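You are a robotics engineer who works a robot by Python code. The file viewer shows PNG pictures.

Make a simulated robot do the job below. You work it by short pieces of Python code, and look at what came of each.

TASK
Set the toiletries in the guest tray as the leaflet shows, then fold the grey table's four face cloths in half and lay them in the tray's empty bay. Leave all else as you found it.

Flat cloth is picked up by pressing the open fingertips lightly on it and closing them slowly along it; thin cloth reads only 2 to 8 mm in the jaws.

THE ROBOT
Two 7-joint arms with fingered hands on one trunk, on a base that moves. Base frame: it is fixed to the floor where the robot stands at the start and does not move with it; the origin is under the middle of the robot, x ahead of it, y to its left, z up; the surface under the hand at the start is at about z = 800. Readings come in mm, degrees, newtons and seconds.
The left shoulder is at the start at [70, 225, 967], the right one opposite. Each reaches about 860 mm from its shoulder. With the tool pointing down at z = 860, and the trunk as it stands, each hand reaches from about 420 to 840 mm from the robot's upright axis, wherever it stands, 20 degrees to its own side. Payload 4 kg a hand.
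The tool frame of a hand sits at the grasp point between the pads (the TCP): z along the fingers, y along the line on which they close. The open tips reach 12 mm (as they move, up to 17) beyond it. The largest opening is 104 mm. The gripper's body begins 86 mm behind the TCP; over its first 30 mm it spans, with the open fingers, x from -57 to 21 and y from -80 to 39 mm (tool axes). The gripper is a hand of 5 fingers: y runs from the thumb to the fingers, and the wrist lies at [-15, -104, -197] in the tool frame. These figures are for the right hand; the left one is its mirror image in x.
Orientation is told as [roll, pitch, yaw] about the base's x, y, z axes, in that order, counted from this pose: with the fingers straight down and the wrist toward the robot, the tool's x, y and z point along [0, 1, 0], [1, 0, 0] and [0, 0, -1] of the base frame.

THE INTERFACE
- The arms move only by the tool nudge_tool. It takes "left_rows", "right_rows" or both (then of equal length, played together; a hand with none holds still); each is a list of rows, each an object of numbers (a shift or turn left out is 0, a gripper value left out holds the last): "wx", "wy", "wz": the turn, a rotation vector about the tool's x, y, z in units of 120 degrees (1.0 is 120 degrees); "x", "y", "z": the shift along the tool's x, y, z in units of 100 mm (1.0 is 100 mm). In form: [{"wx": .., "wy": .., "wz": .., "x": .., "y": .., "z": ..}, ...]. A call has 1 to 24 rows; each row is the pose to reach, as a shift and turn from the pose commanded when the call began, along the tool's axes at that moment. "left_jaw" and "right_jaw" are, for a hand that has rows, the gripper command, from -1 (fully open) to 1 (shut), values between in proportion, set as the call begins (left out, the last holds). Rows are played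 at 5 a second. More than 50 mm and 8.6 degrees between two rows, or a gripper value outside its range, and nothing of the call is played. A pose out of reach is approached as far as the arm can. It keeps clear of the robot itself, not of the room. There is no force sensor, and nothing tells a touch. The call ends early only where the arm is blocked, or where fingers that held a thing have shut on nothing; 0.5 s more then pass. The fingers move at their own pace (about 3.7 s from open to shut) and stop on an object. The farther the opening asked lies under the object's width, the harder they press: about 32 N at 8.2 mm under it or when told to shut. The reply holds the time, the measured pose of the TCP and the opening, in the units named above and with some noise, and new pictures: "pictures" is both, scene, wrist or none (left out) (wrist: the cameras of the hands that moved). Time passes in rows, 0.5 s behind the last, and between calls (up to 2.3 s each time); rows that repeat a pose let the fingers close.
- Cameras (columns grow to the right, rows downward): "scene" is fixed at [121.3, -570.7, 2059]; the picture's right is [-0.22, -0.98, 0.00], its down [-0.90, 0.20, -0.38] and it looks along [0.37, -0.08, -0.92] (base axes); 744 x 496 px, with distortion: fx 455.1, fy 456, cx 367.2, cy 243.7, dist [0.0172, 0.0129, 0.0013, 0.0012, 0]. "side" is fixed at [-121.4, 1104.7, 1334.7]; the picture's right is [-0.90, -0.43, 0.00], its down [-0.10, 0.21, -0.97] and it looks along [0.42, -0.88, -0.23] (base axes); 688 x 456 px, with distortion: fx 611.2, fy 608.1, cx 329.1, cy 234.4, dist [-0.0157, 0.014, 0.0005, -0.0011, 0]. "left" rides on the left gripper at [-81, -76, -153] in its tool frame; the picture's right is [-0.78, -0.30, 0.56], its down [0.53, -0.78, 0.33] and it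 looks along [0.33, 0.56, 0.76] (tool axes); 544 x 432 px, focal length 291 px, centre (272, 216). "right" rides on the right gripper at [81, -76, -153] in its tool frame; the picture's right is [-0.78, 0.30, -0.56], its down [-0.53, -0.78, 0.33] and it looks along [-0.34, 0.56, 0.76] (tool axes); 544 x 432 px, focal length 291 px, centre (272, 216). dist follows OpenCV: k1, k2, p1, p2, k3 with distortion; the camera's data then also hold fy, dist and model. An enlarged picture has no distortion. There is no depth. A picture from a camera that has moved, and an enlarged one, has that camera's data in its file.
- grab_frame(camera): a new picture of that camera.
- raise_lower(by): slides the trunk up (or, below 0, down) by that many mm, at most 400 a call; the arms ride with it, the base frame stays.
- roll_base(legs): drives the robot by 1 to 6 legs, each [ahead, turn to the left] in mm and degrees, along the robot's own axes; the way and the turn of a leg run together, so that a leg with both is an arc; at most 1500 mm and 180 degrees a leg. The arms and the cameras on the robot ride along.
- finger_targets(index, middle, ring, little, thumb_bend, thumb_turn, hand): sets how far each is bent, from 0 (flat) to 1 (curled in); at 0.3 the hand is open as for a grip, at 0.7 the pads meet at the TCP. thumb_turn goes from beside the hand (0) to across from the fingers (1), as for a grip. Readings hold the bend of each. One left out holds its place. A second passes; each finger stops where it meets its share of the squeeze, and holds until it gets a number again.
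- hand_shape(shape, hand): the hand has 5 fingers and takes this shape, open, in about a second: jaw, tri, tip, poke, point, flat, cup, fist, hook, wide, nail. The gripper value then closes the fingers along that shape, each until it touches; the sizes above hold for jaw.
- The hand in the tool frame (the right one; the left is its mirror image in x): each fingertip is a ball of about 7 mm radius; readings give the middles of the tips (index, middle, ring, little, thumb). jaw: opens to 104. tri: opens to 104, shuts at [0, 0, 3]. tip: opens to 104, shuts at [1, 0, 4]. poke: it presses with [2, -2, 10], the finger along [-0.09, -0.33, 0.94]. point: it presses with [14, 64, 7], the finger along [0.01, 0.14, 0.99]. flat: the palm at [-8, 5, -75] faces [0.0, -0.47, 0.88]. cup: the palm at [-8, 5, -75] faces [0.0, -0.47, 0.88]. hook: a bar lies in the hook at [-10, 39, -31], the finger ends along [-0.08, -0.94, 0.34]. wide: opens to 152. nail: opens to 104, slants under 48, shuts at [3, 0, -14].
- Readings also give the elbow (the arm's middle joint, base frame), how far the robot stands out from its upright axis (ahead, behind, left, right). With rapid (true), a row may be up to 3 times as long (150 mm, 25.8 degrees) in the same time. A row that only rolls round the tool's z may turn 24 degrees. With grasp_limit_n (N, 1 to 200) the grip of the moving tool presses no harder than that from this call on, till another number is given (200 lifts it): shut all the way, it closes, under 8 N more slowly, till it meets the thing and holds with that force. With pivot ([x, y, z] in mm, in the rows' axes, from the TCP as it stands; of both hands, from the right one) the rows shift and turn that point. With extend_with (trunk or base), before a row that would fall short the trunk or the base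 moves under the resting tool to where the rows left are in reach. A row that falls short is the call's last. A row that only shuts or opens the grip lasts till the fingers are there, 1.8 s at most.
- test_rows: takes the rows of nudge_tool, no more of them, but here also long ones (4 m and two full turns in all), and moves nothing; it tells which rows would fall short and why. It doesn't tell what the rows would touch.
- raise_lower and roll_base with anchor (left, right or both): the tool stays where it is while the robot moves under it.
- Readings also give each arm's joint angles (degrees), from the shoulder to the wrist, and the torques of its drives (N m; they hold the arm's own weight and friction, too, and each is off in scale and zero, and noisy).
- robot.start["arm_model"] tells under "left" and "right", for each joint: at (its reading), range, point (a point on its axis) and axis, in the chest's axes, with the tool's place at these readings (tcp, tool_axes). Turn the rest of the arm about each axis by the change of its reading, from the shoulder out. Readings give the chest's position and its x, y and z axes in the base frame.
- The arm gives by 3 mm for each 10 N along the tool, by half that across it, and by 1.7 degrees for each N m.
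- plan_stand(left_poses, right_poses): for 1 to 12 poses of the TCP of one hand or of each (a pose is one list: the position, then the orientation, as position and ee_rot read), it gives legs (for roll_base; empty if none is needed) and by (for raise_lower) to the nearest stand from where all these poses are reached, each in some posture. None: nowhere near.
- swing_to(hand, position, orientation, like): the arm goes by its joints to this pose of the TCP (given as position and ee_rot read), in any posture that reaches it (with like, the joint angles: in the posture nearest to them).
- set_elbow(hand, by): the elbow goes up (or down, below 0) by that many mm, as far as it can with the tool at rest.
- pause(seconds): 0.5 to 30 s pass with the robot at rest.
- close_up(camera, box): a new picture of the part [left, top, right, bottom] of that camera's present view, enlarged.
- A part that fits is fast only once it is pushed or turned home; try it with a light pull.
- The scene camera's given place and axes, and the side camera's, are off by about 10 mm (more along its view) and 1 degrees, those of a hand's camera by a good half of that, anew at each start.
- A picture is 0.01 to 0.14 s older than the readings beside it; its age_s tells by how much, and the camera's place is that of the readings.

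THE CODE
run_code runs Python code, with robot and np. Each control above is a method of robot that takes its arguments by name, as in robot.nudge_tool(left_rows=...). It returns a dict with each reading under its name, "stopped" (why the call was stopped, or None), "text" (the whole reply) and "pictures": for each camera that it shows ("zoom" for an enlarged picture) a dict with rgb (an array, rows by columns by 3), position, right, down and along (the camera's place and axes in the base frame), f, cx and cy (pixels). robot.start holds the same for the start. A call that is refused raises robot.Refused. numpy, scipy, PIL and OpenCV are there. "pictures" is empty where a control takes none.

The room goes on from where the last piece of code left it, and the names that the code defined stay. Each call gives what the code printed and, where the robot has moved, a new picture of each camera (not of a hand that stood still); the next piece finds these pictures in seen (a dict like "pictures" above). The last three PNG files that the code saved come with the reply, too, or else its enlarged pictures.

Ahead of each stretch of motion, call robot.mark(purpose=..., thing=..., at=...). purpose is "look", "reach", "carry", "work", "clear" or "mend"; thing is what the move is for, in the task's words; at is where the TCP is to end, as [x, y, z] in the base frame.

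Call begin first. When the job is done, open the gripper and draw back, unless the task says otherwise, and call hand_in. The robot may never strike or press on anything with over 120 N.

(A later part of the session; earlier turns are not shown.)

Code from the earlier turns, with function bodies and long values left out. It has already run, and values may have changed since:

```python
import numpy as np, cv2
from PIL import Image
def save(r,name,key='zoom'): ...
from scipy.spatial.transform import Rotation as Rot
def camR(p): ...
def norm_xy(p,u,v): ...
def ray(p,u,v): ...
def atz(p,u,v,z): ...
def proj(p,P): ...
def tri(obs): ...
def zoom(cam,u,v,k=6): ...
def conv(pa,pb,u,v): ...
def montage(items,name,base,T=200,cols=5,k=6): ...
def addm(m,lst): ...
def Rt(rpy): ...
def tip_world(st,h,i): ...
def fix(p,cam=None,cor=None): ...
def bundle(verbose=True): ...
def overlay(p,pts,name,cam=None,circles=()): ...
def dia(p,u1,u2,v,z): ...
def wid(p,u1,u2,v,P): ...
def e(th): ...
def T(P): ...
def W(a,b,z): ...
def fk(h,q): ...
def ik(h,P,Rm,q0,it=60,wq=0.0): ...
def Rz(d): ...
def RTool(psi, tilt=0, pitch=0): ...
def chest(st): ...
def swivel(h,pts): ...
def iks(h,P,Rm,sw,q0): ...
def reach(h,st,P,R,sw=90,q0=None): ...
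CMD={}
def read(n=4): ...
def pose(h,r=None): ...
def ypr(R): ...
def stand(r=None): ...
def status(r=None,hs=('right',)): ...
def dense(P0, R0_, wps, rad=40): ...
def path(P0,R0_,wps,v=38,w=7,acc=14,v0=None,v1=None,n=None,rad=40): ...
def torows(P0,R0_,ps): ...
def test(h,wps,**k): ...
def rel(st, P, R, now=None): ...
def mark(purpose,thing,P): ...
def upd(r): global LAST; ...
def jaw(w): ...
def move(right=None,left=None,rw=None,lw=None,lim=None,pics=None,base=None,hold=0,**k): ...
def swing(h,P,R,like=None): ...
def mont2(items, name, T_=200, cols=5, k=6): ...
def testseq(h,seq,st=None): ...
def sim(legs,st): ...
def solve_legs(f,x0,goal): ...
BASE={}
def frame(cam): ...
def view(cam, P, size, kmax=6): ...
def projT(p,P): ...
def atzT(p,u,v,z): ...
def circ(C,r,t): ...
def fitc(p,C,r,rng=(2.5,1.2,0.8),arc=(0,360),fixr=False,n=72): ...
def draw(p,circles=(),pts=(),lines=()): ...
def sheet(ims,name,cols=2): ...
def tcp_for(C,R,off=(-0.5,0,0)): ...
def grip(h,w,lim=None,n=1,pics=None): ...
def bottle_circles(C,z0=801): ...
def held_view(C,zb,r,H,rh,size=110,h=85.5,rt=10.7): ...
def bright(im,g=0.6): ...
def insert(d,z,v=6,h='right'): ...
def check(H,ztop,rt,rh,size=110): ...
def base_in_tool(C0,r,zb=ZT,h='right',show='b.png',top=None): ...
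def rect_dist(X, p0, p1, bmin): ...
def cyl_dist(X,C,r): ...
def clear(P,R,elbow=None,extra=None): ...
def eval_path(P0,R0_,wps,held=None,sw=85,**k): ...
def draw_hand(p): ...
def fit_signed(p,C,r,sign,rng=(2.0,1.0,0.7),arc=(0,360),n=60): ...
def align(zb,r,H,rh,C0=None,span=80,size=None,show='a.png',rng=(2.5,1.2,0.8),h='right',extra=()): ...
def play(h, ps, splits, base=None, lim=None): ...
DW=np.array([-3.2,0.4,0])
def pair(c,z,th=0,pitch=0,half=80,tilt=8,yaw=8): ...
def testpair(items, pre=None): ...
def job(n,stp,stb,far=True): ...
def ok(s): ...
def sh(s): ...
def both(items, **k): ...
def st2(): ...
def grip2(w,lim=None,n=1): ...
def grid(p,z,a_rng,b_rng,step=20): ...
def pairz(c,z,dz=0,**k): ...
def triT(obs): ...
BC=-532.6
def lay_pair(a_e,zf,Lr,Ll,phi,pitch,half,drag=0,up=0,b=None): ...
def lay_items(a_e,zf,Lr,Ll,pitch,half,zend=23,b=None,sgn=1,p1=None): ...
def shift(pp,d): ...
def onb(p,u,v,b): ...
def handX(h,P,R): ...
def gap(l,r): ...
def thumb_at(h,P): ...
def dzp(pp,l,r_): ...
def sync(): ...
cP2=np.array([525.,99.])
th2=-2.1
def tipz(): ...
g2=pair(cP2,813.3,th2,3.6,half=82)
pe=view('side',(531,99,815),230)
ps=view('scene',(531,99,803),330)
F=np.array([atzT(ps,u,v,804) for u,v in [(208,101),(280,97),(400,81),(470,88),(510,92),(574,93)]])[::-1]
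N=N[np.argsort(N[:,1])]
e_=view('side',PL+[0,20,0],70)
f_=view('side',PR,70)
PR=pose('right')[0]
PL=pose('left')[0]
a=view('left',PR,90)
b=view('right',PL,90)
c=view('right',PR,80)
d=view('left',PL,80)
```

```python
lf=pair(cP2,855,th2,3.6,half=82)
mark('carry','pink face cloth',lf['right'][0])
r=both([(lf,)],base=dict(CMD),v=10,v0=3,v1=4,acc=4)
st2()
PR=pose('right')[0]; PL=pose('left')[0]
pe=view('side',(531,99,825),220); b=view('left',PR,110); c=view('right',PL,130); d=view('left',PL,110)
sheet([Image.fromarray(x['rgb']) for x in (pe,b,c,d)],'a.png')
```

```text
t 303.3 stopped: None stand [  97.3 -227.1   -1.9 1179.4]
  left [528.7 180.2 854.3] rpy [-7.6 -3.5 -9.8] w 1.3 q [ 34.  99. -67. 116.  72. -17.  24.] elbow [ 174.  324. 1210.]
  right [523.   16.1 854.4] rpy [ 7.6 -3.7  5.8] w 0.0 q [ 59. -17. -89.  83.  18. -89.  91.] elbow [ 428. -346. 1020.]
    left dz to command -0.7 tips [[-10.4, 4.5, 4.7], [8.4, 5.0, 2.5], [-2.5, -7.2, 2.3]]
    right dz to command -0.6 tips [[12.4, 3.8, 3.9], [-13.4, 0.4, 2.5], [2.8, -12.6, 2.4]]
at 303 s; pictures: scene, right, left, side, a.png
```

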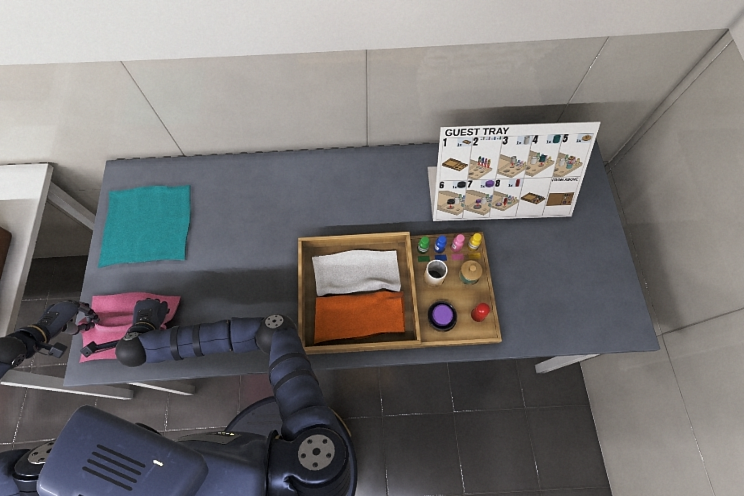

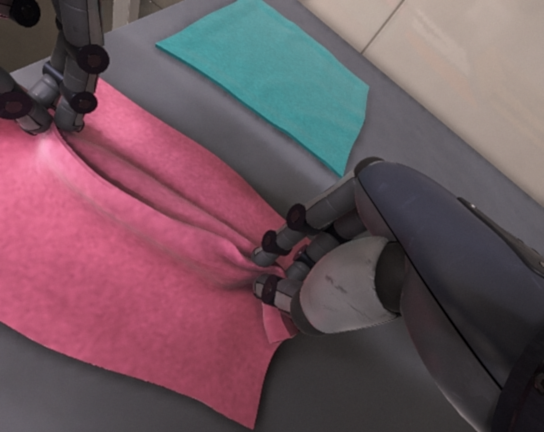

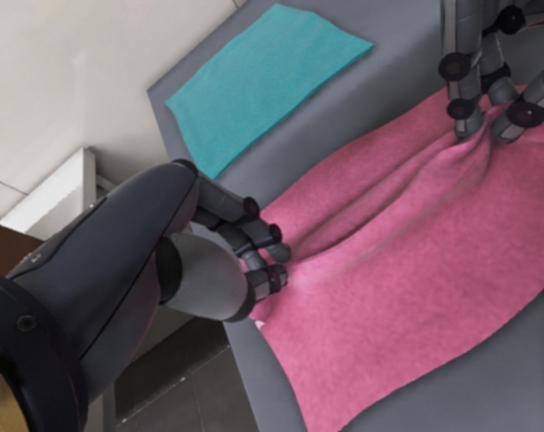

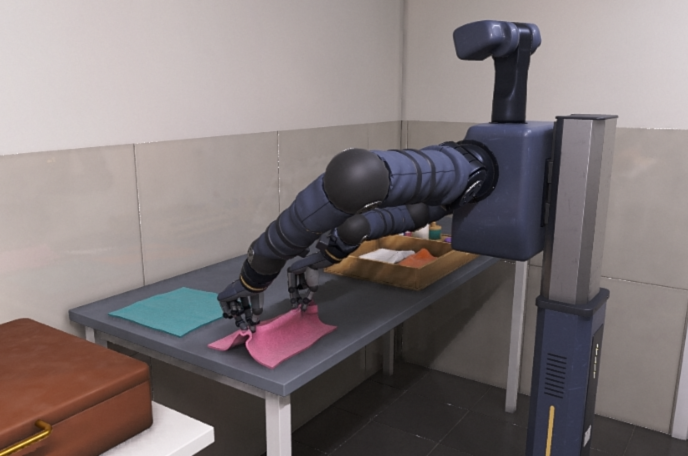

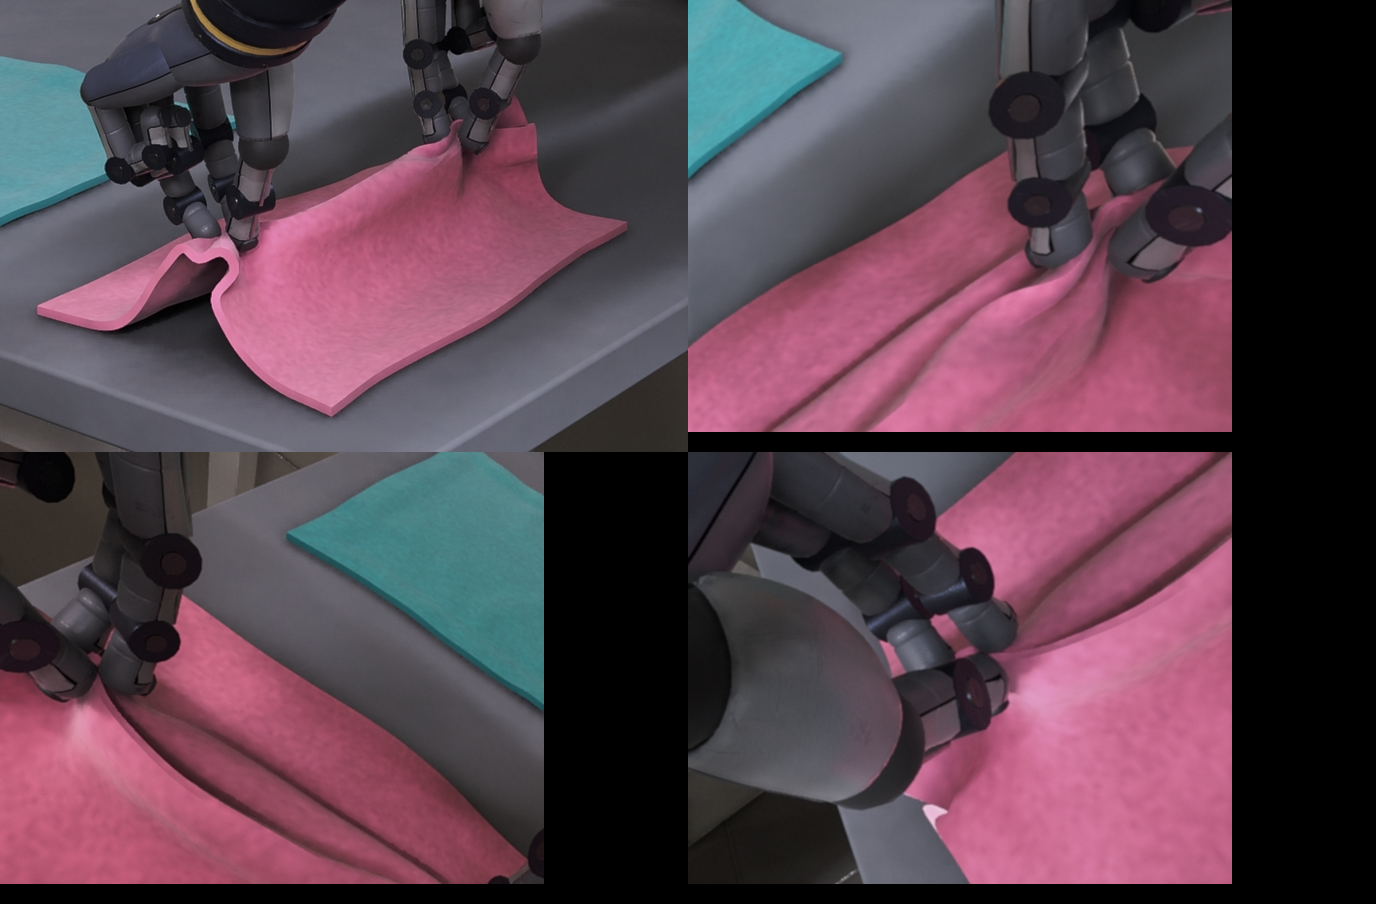

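```python
st2()
up1=pair((545,90),935,-1,3,half=82); up2=pair((590,10),990,0,3,half=82); mid=pair((640,-250),997,0,6,half=82); over=pair((700,BC),990,0,12,half=82)
it=lay_items(710,818,108,108,14,82,zend=25)
print([ (np.round(x[0]['right'][0]).tolist()) for x in it])
print(testpair([(None,up1),(None,up2),(None,mid),(None,over)]+[(None,x[0]) for x in it]))
```

```text
t 303.3 stopped: None stand [  97.3 -227.1   -1.9 1179.4]
  left [528.7 180.2 854.3] rpy [-7.6 -3.5 -9.8] w 1.3 q [ 34.  99. -67. 116.  72. -17.  24.] elbow [ 174.  324. 1210.]
  right [523.   16.1 854.4] rpy [ 7.6 -3.7  5.8] w 0.0 q [ 59. -17. -89.  83.  18. -89.  91.] elbow [ 428. -346. 1020.]
    left dz to command -0.7 tips [[-10.4, 4.5, 4.7], [8.4, 5.0, 2.5], [-2.5, -7.2, 2.3]]
    right dz to command -0.6 tips [[12.4, 3.8, 3.9], [-13.4, 0.4, 2.5], [2.8, -12.6, 2.4]]
[[710.0, -615.0, 926.0], [696.0, -615.0, 919.0], [676.0, -615.0, 906.0], [645.0, -615.0, 880.0], [622.0, -615.0, 855.0], [612.0, -615.0, 843.0]]
every row is in reach
at 303 s; pictures: scene, side
```

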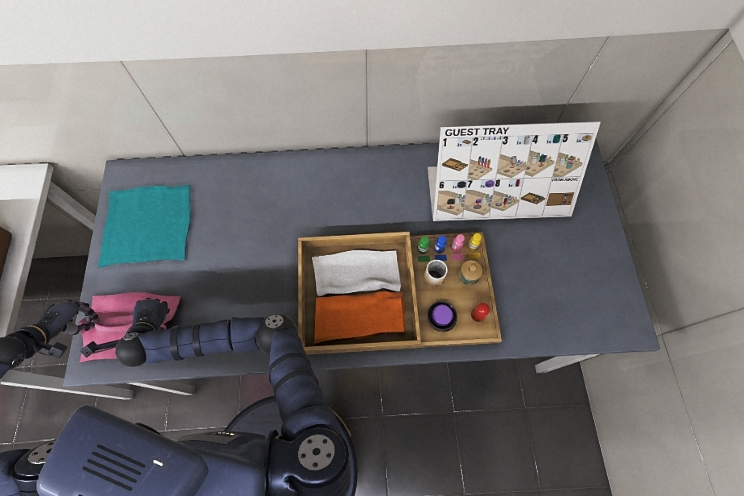

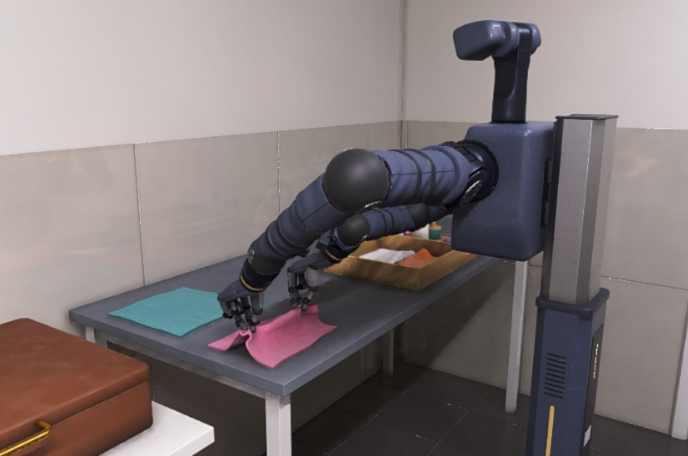

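```python
up1=pair((535,95),955,-1,3.5,half=82)
mark('work','pink face cloth',up1['right'][0])
r=both([(pair(cP2,905,th2,3.6,half=82),15),(up1,)],base=dict(CMD),v=16,v0=4,v1=4,acc=5)
st2()
pe=view('side',(535,95,890),260); 
sheet([Image.fromarray(pe['rgb']).resize((1376,912),Image.BICUBIC)],'a.png')
```

```text
t 305.5 stopped: None stand [  97.  -227.3   -1.9 1178.9]
  left [535.9 176.3 955.1] rpy [-7.9 -3.6 -8.7] w 1.3 q [ 36. 107. -54. 121.  91. -28.  16.] elbow [ 148.  317. 1250.]
  right [534.6  12.  954.1] rpy [ 7.7 -3.3  6.6] w 0.0 q [ 78. -17. -87.  87.  37. -91.  94.] elbow [ 466. -349. 1113.]
    left dz to command 0.1 tips [[-10.4, 4.5, 4.7], [8.4, 5.0, 2.5], [-2.5, -7.2, 2.3]]
    right dz to command -0.9 tips [[12.4, 3.8, 3.9], [-12.7, 1.3, 1.5], [2.8, -12.6, 2.4]]
at 306 s; pictures: scene, right, left, side, a.png
```

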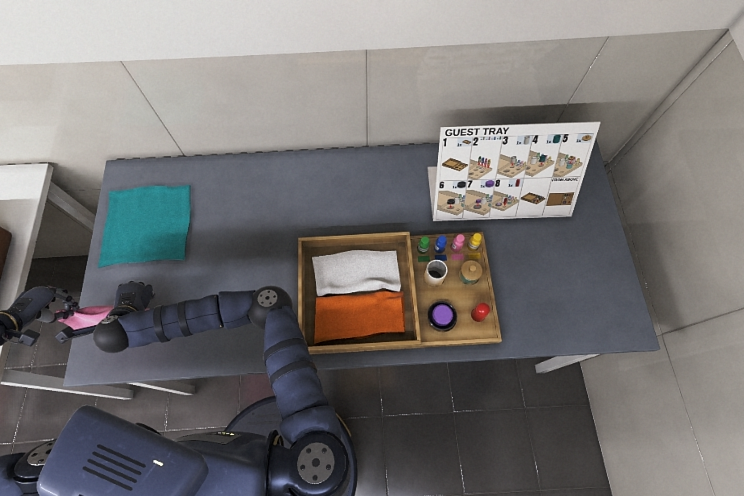

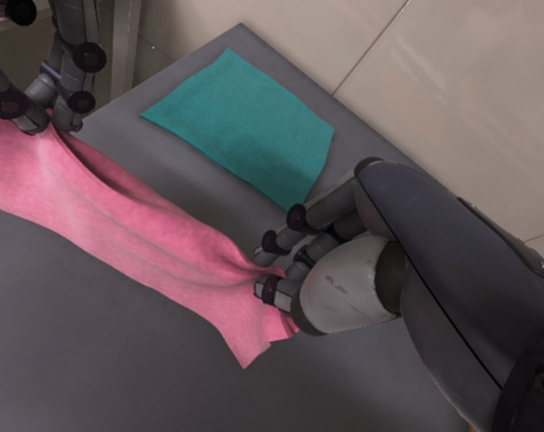

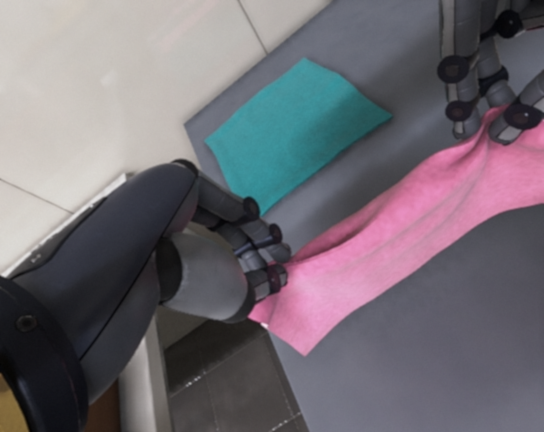

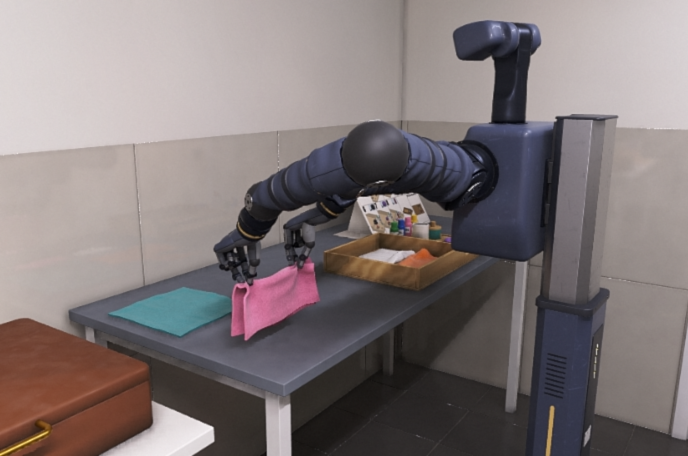

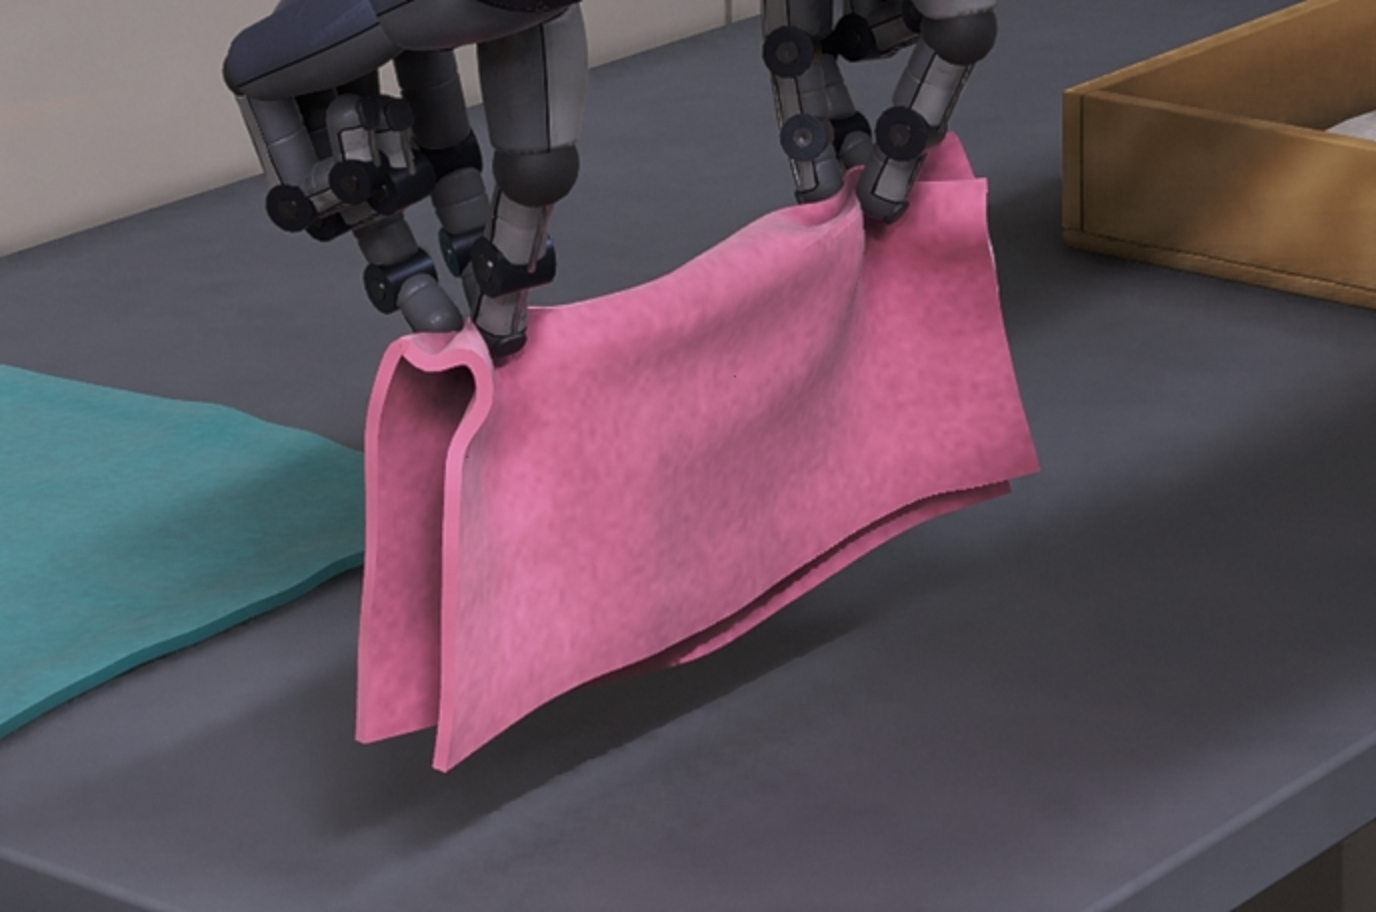

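```python
pl=frame('left'); pr=frame('right')
NLc,er1=triT([(pe,441/2,770/2),(pl,305,356)]); NRc,er2=triT([(pe,1040/2,470/2),(pr,245,369)])
print(NLc,er1,NRc,er2)
print('FL',onb(pe,360/2,742/2,NLc[1]),'FR',onb(pe,1010/2,491/2,NRc[1]))
print('mid near',onb(pe,740/2,610/2,110),'mid far',onb(pe,700/2,656/2,110),onb(pe,880/2,548/2,40),onb(pe,880/2,516/2,45))
print(pose('left')[0]-DW,pose('right')[0]-DW)
```

```text
[511.7 218.7 839.8] [4.8, 4.8] [498.9 -28.1 855.7] [0.4, 0.4]
FL [547.5 218.7 840.9] FR [509.9 -28.1 846.6]
mid near [503.6 110.  853.6] mid far [518.9 110.  836.2] [507.7  40.  849.6] [503.6  45.  862. ]
[539.1 175.9 955.1] [537.8  11.6 954.1]
at 307 s; pictures: none, as the robot has not moved
```

```python
up2=pair((590,10),1000,0,4,half=82); mid=pair((650,-270),1005,0,8,half=82); over=pair((685,BC),1002,0,14,half=82); hov=pair((697,BC),948,0,15,half=82)
mark('carry','pink face cloth',hov['right'][0])
r=both([(up2,60),(mid,100),(over,35),(hov,)],base=dict(CMD),v=32,acc=8,v0=4,v1=3)
st2()
pe=view('side',(690,BC,870),260); ps=view('scene',(660,BC,830),330)
sheet([Image.fromarray(x['rgb']) for x in (pe,ps,frame('left'),frame('right'))],'a.png')
```

```text
t 314.0 stopped: None stand [  97.2 -227.7   -1.9 1179.2]
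  left [ 697.9 -450.5  951.3] rpy [ -6.2 -14.9  -8. ] w 1.3 q [ 78. -10. -87.  70.  28. -72.  82.] elbow [ 487.  -90. 1114.]
  right [ 696.1 -616.1  946.4] rpy [  6.1 -14.7   8.1] w 0.0 q [ 71.  73. -78.  97.  73. -32.  21.] elbow [ 259. -768. 1145.]
    left dz to command 3.3 tips [[-10.4, 4.5, 4.7], [8.4, 5.0, 2.5], [-2.4, -7.3, 2.7]]
    right dz to command -1.6 tips [[12.2, 3.8, 4.7], [-12.7, 1.3, 1.5], [3.6, -10.6, 2.8]]
at 314 s; pictures: scene, right, left, side, a.png
```

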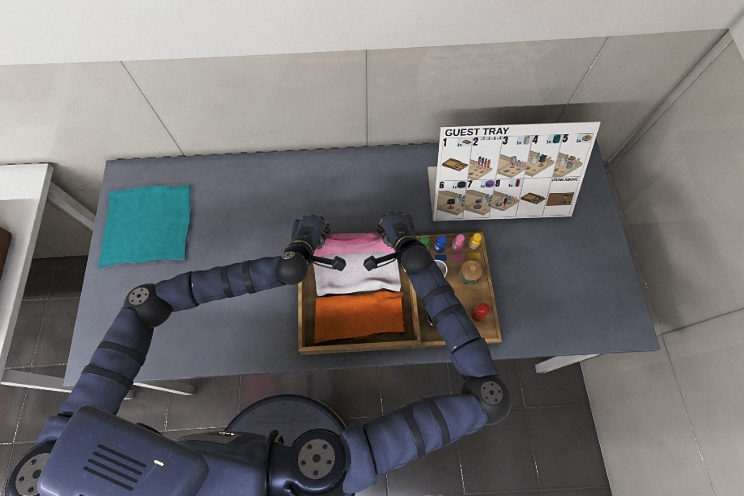

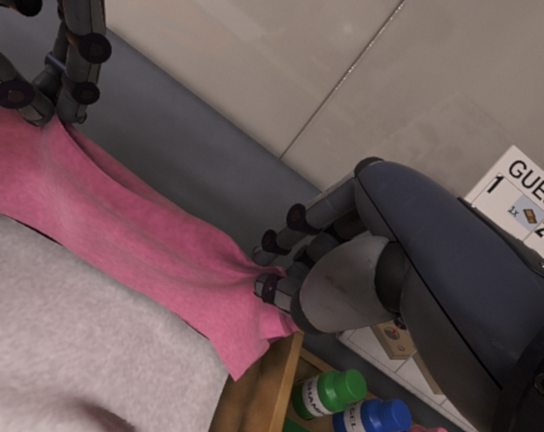

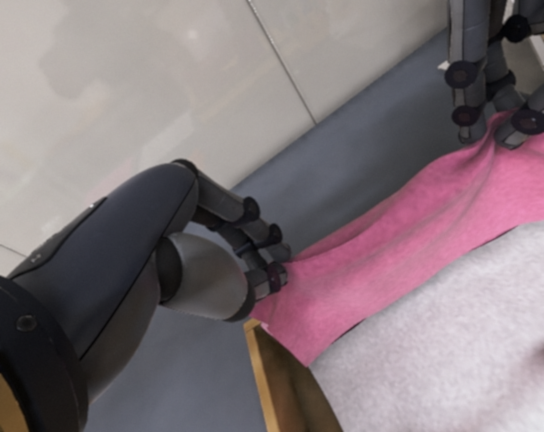

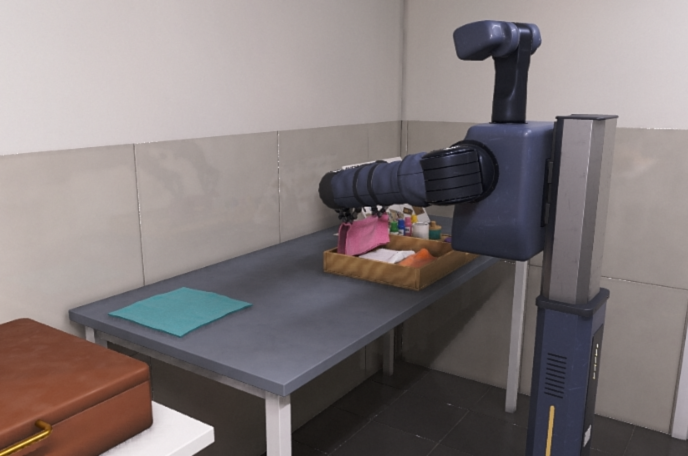

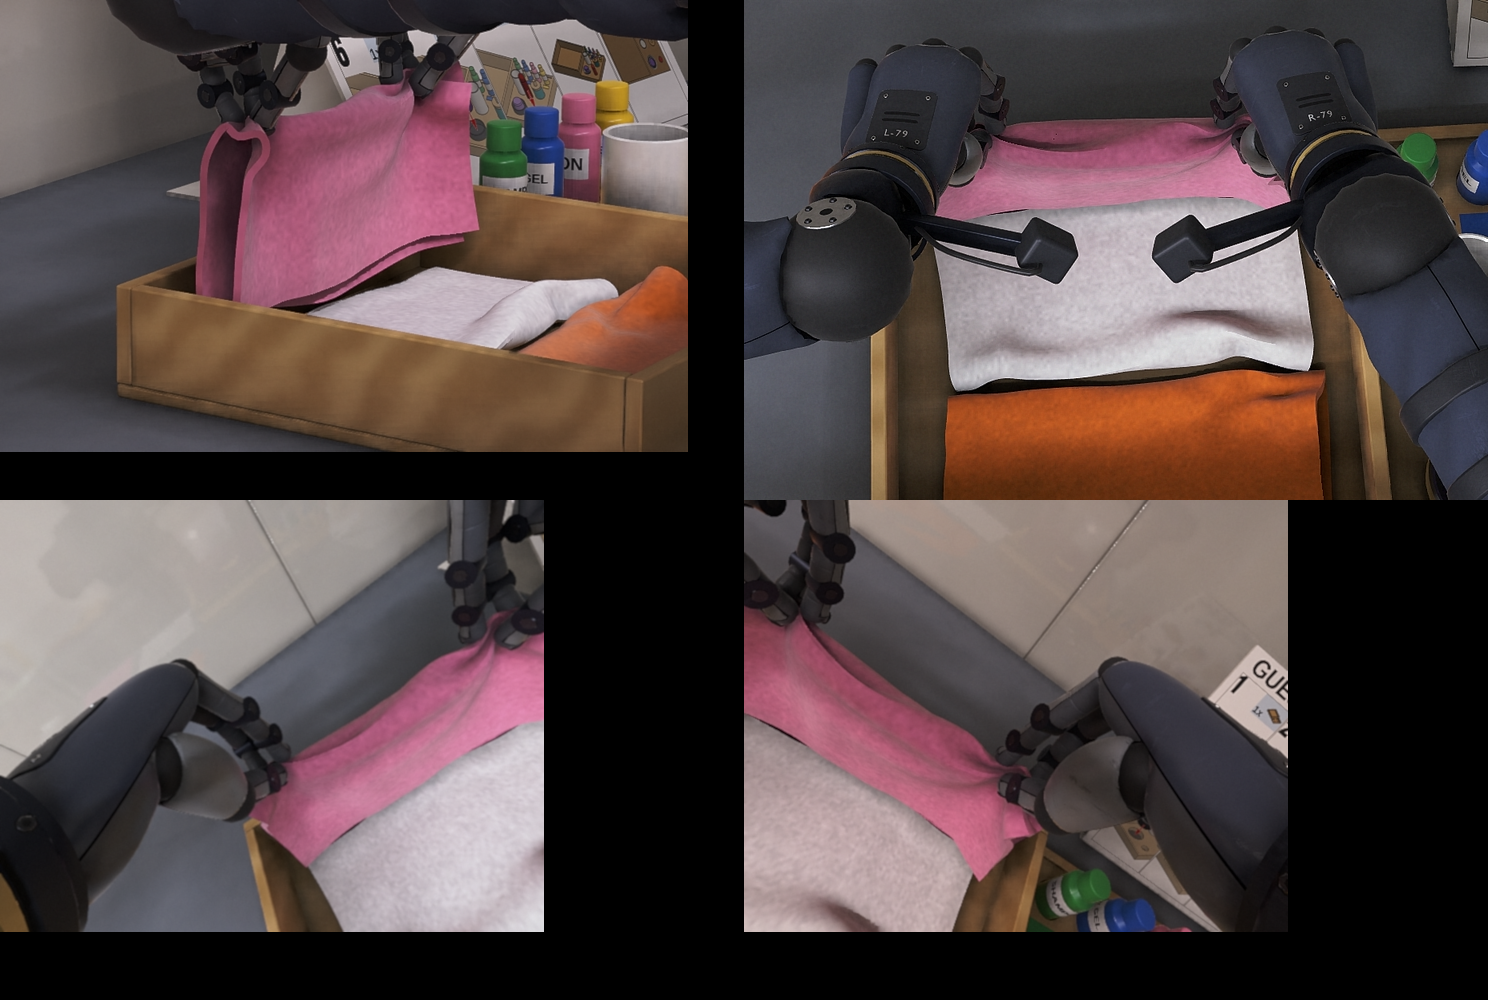

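```python
pl=BASE['left']; pr=BASE['right']
NRc,er2=triT([(pe,479,231),(pr,234,380)]); print('NR',NRc,er2,'FR',onb(pe,463,241,NRc[1]))
print('NL',atzT(pl,307,367,836),onb(pl,307,367,-409))
print('left end side',onb(pe,237,295,-409),onb(pe,200,290,-409))
print('mid near', triT([(pe,340,284),(pr,120,272)]), onb(pe,340,284,-520), 'mid far',onb(pe,330,297,-520))
print('white far edge',atzT(pe,434,267,817),atzT(pe,330,304,817), 'white fold',atzT(ps,1150-744,378,815),atzT(ps,1300-744,370,815),atzT(ps,960-744,391,815))
print(pose('left')[0]-DW,pose('right')[0]-DW)
```

```text
NR [ 668.2 -651.1  845.9] [1.0, 1.0] FR [ 677.9 -651.1  838. ]
NL [ 681.2 -410.6  836. ] [ 683.2 -409.   831.3]
left end side [ 681.4 -409.   858.1] [ 705.9 -409.   857.2]
mid near (array([ 693. , -528.3,  838. ]), [3.8, 3.8]) [ 684.  -520.   839.3] mid far [ 690.6 -520.   830.5]
white far edge [ 701.2 -657.   817. ] [ 708.5 -548.8  817. ] white fold [ 575.9 -549.2  815. ] [ 575.3 -647.8  815. ] [ 574.6 -424.7  815. ]
[ 701.1 -450.9  951.3] [ 699.3 -616.5  946.4]
at 314 s; pictures: none, as the robot has not moved
```

```python
sync()
PRs=[(720,938),(726,922),(700,917),(683,910),(663,898),(636,876),(615,856),(607,847)]
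PLs=[(707,946),(709,935),(698,931),(684,924),(662,910),(630,882),(606,858),(597,847)]
pit=[17,18,18,18,17,16,15,14]
items=[]
for (ar,zr),(al,zl),p_ in zip(PRs,PLs,pit):
    pp=pair((0,BC-0.5),0,0,p_,half=82.5)
    items.append(({'right':(np.array([ar,pp['right'][0][1],zr]),pp['right'][1]),'left':(np.array([al,pp['left'][0][1],zl]),pp['left'][1])},6))
print(testpair([(None,x[0]) for x in items]), min(gap(x[0]['left'],x[0]['right']) for x in items))
def sync_path(items,ns):
    # both hands through the same list of pairs, ns[i] rows for leg i, on a smooth curve
    from scipy.interpolate import PchipInterpolator
    from scipy.spatial.transform import Slerp
    t=np.r_[0,np.cumsum(ns)]; out={}
    for h in ('left','right'):
        X=np.array([CMD[h][0]]+[x[0][h][0] for x in items]); S=Slerp(t,Rot.from_matrix([CMD[h][1]]+[x[0][h][1] for x in items]))
        f=PchipInterpolator(t,X); out[h]=[(f(k),S(k).as_matrix()) for k in np.arange(1,t[-1]+0.01)]
    return out
def run2(o,**k):
    r=upd(robot.nudge_tool(left_rows=torows(*CMD['left'],o['left']),right_rows=torows(*CMD['right'],o['right']),**k))
    for h in o: CMD[h]=o[h][-1]
    if r['stopped']: print('STOPPED',r['stopped'])
    return r
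mark('work','pink face cloth',items[-1][0]['right'][0])
r=run2(sync_path(items,[3,3,2,2,2,3,3,2]))
st2()
pe=view('side',(640,BC,840),240); ps=view('scene',(640,BC,830),300)
sheet([Image.fromarray(x['rgb']) for x in (pe,ps,frame('left'),frame('right'))],'a.png')
```

```text
every row is in reach 23.46930626303451
t 318.8 stopped: None stand [  97.2 -227.9   -1.9 1180.1]
  left [ 597.6 -450.5  846.7] rpy [ -5.8 -14.1  -8.2] w 1.3 q [ 62.  -9. -92.  82.  11. -81.  91.] elbow [ 456.  -84. 1026.]
  right [ 607.3 -615.6  847. ] rpy [  6.  -13.9   8.1] w 0.0 q [ 51.  82. -79. 107.  44. -18.  46.] elbow [ 205. -780. 1141.]
    left dz to command -0.3 tips [[-10.4, 4.5, 4.7], [8.4, 5.0, 2.5], [-2.4, -7.3, 2.7]]
    right dz to command 0.0 tips [[12.4, 5.1, 4.4], [-12.7, 1.3, 1.5], [3.6, -10.6, 2.8]]
at 319 s; pictures: scene, right, left, side, a.png
```

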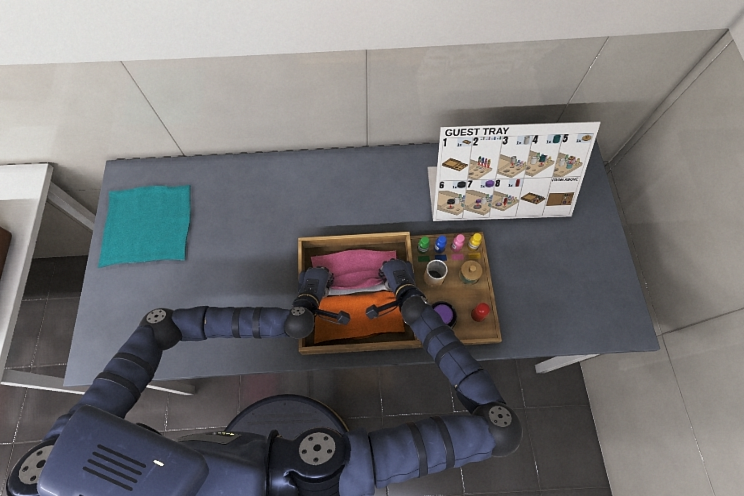

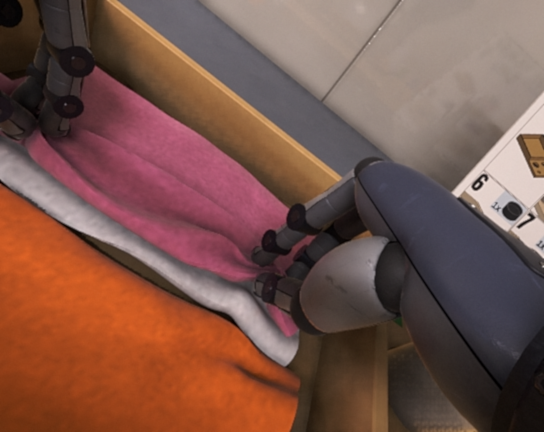

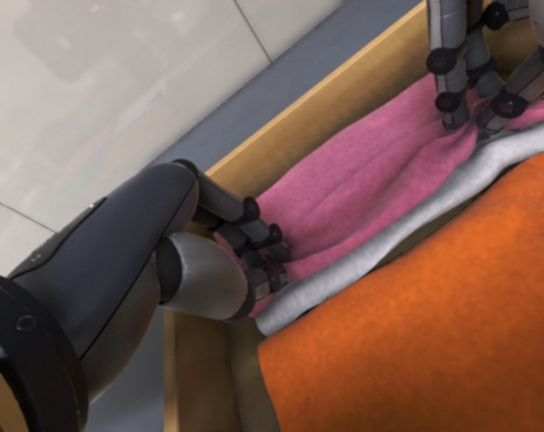

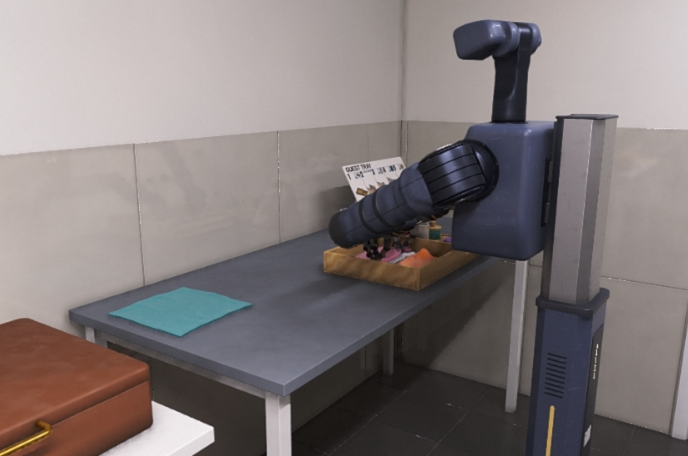

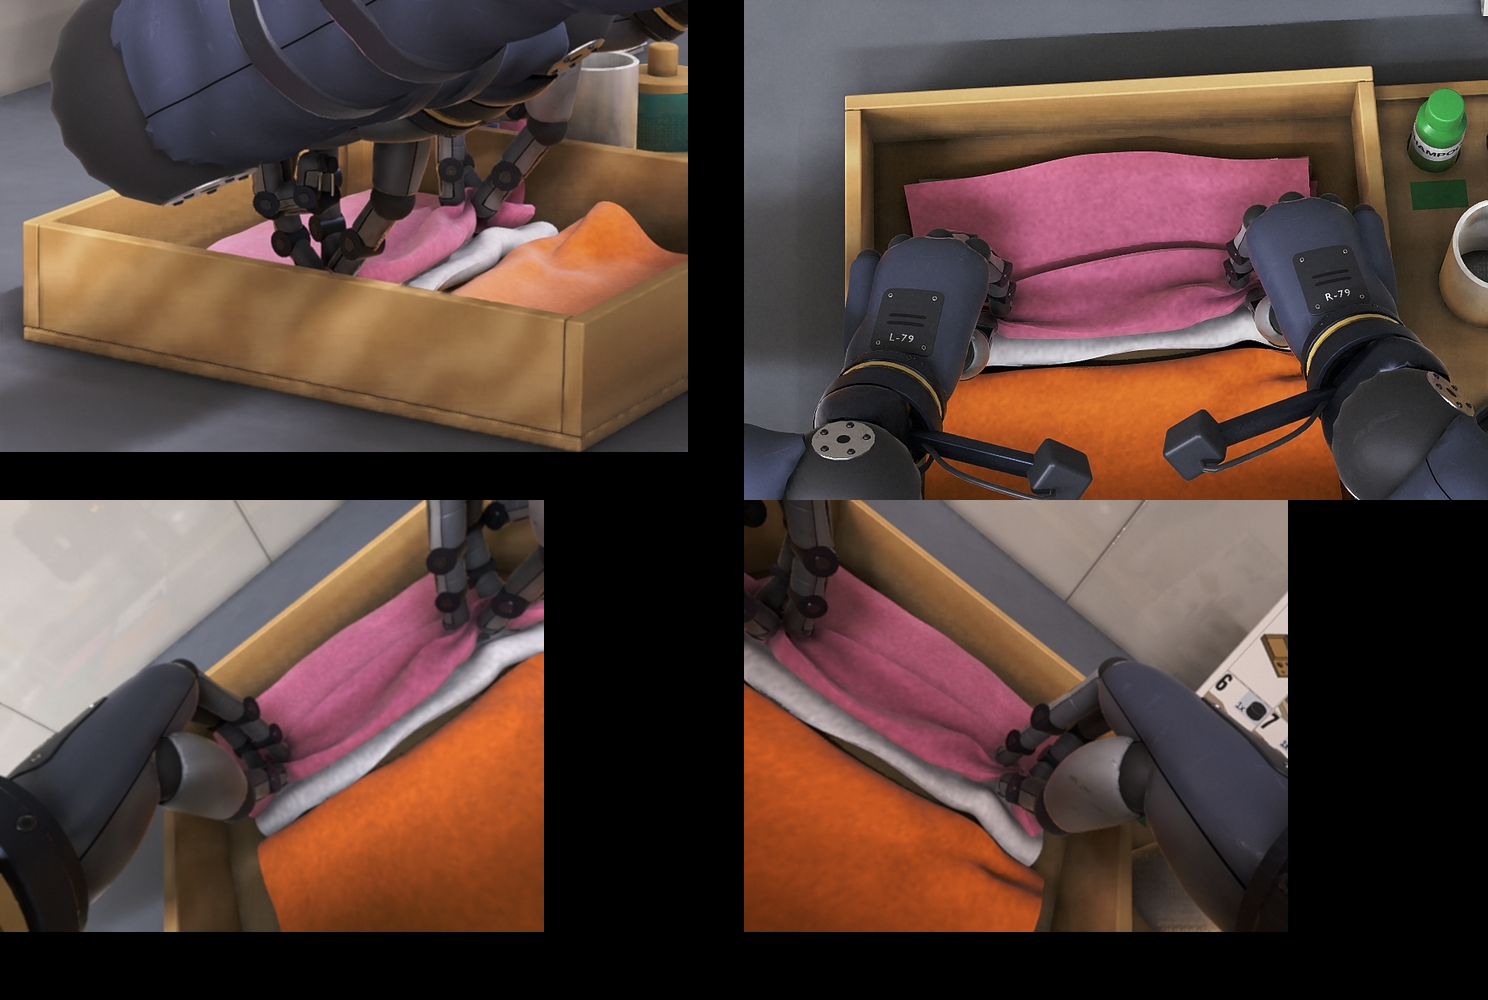

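```python
pp=pair((0,BC-0.5),0,0,9,half=82.5)
q1={'right':(np.array([598,pp['right'][0][1],847.]),pp['right'][1]),'left':(np.array([590,pp['left'][0][1],846.]),pp['left'][1])}
r=run2(sync_path([(q1,)],[3]))
mark('clear','pink face cloth',q1['right'][0]+[0,0,80])
pp=pair((0,BC-0.5),0,0,4,half=82.5)
q2={'right':(np.array([597,pp['right'][0][1],851.]),pp['right'][1]),'left':(np.array([589,pp['left'][0][1],850.]),pp['left'][1])}
r=run2(sync_path([(q2,)],[5]),left_jaw=jaw(40),right_jaw=jaw(40))
st2()
pe=view('side',(640,BC,840),240); ps=view('scene',(640,BC,830),300)
sheet([Image.fromarray(x['rgb']) for x in (pe,ps,frame('left'),frame('right'))],'a.png')
```

```text
t 321.3 stopped: None stand [  97.2 -227.8   -1.9 1180.1]
  left [ 589.2 -450.5  849.6] rpy [-7.4 -3.9 -8. ] w 39.8 q [ 62.  -9. -86.  80.  21. -81.  86.] elbow [ 457.  -84. 1028.]
  right [ 597.3 -615.8  851.4] rpy [ 7.4 -4.2  7.9] w 42.3 q [ 58.  80. -80. 106.  67. -30.  28.] elbow [ 214. -778. 1143.]
    left dz to command -0.4 tips [[-9.3, 27.0, 4.1], [9.1, 28.6, 4.0], [-0.2, -28.7, 2.3]]
    right dz to command 0.4 tips [[8.7, 28.1, 3.1], [-9.0, 27.4, 4.9], [0.4, -27.8, 2.5]]
at 321 s; pictures: scene, right, left, side, a.png
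```

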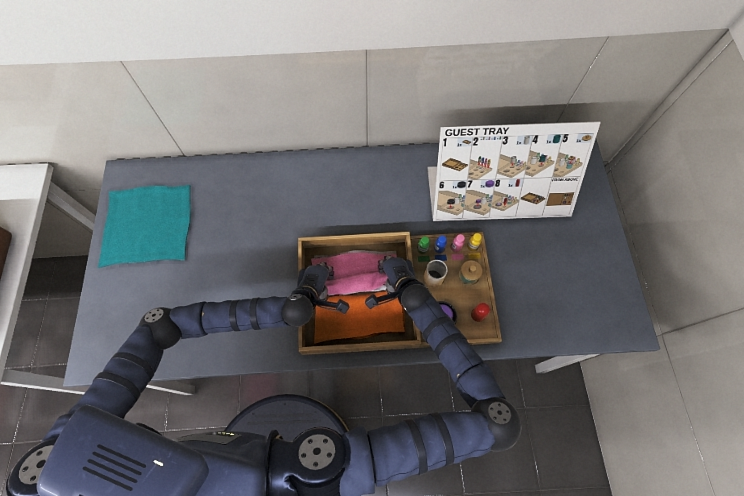

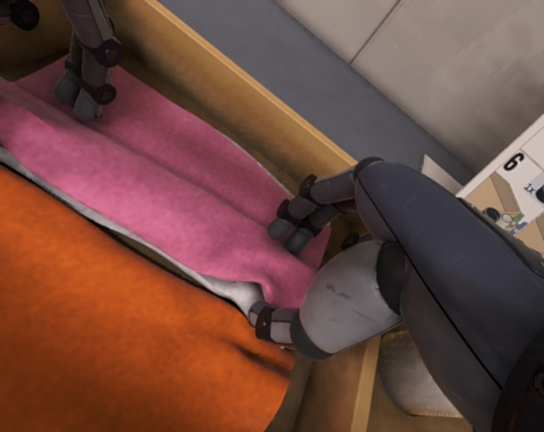

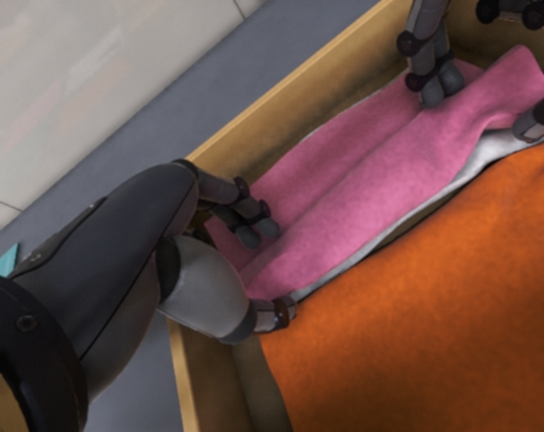

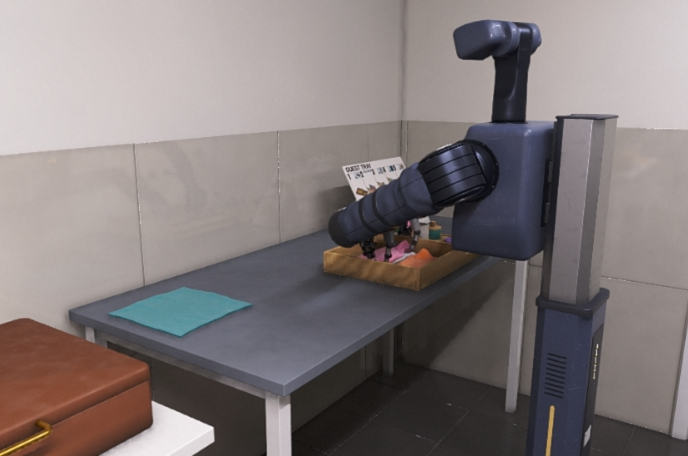

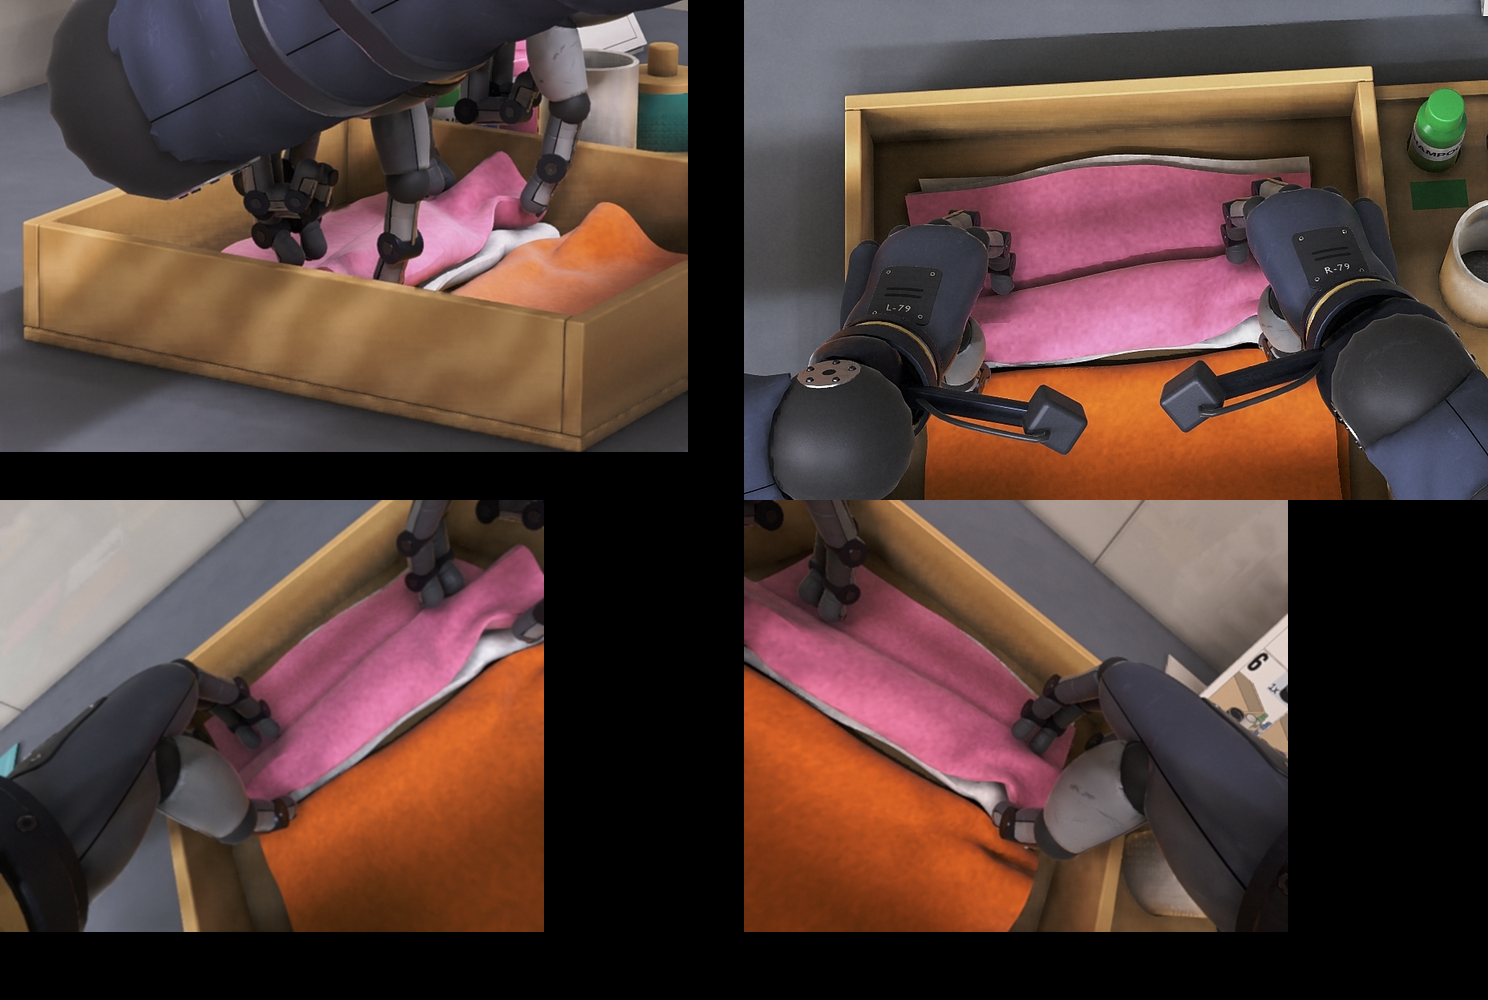

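```python
pl=BASE['left']
pk_,e_=triT([(pe,503,152),(pl,523,46)]); print('peak',pk_,e_)
pw=view('side',(600,-640,840),110); pw2=view('left',(600,-635,840),130); pw3=view('scene',(640,-640,830),160); pw4=view('right',(600,-440,840),130)
sheet([Image.fromarray(x['rgb']) for x in (pw,pw2,pw3,pw4)],'a.png')
print('edges',atzT(ps,1310-744,172,826),atzT(ps,1310-744,157,817),atzT(ps,906-744,194,826),atzT(ps,1130-744,164,826),'fold',atzT(ps,1100-744,352,835),atzT(ps,1000-744,365,835),atzT(ps,1230-744,317,840))
```

```text
peak [ 608.2 -650.6  861.4] [0.8, 0.8]
edges [ 684.2 -653.2  826. ] [ 697.6 -654.8  817. ] [ 684.9 -405.3  826. ] [ 696.2 -543.2  826. ] fold [ 574.9 -519.4  835. ] [ 570.6 -460.3  835. ] [ 590.2 -597.2  840. ]
at 321 s; pictures: a.png
```

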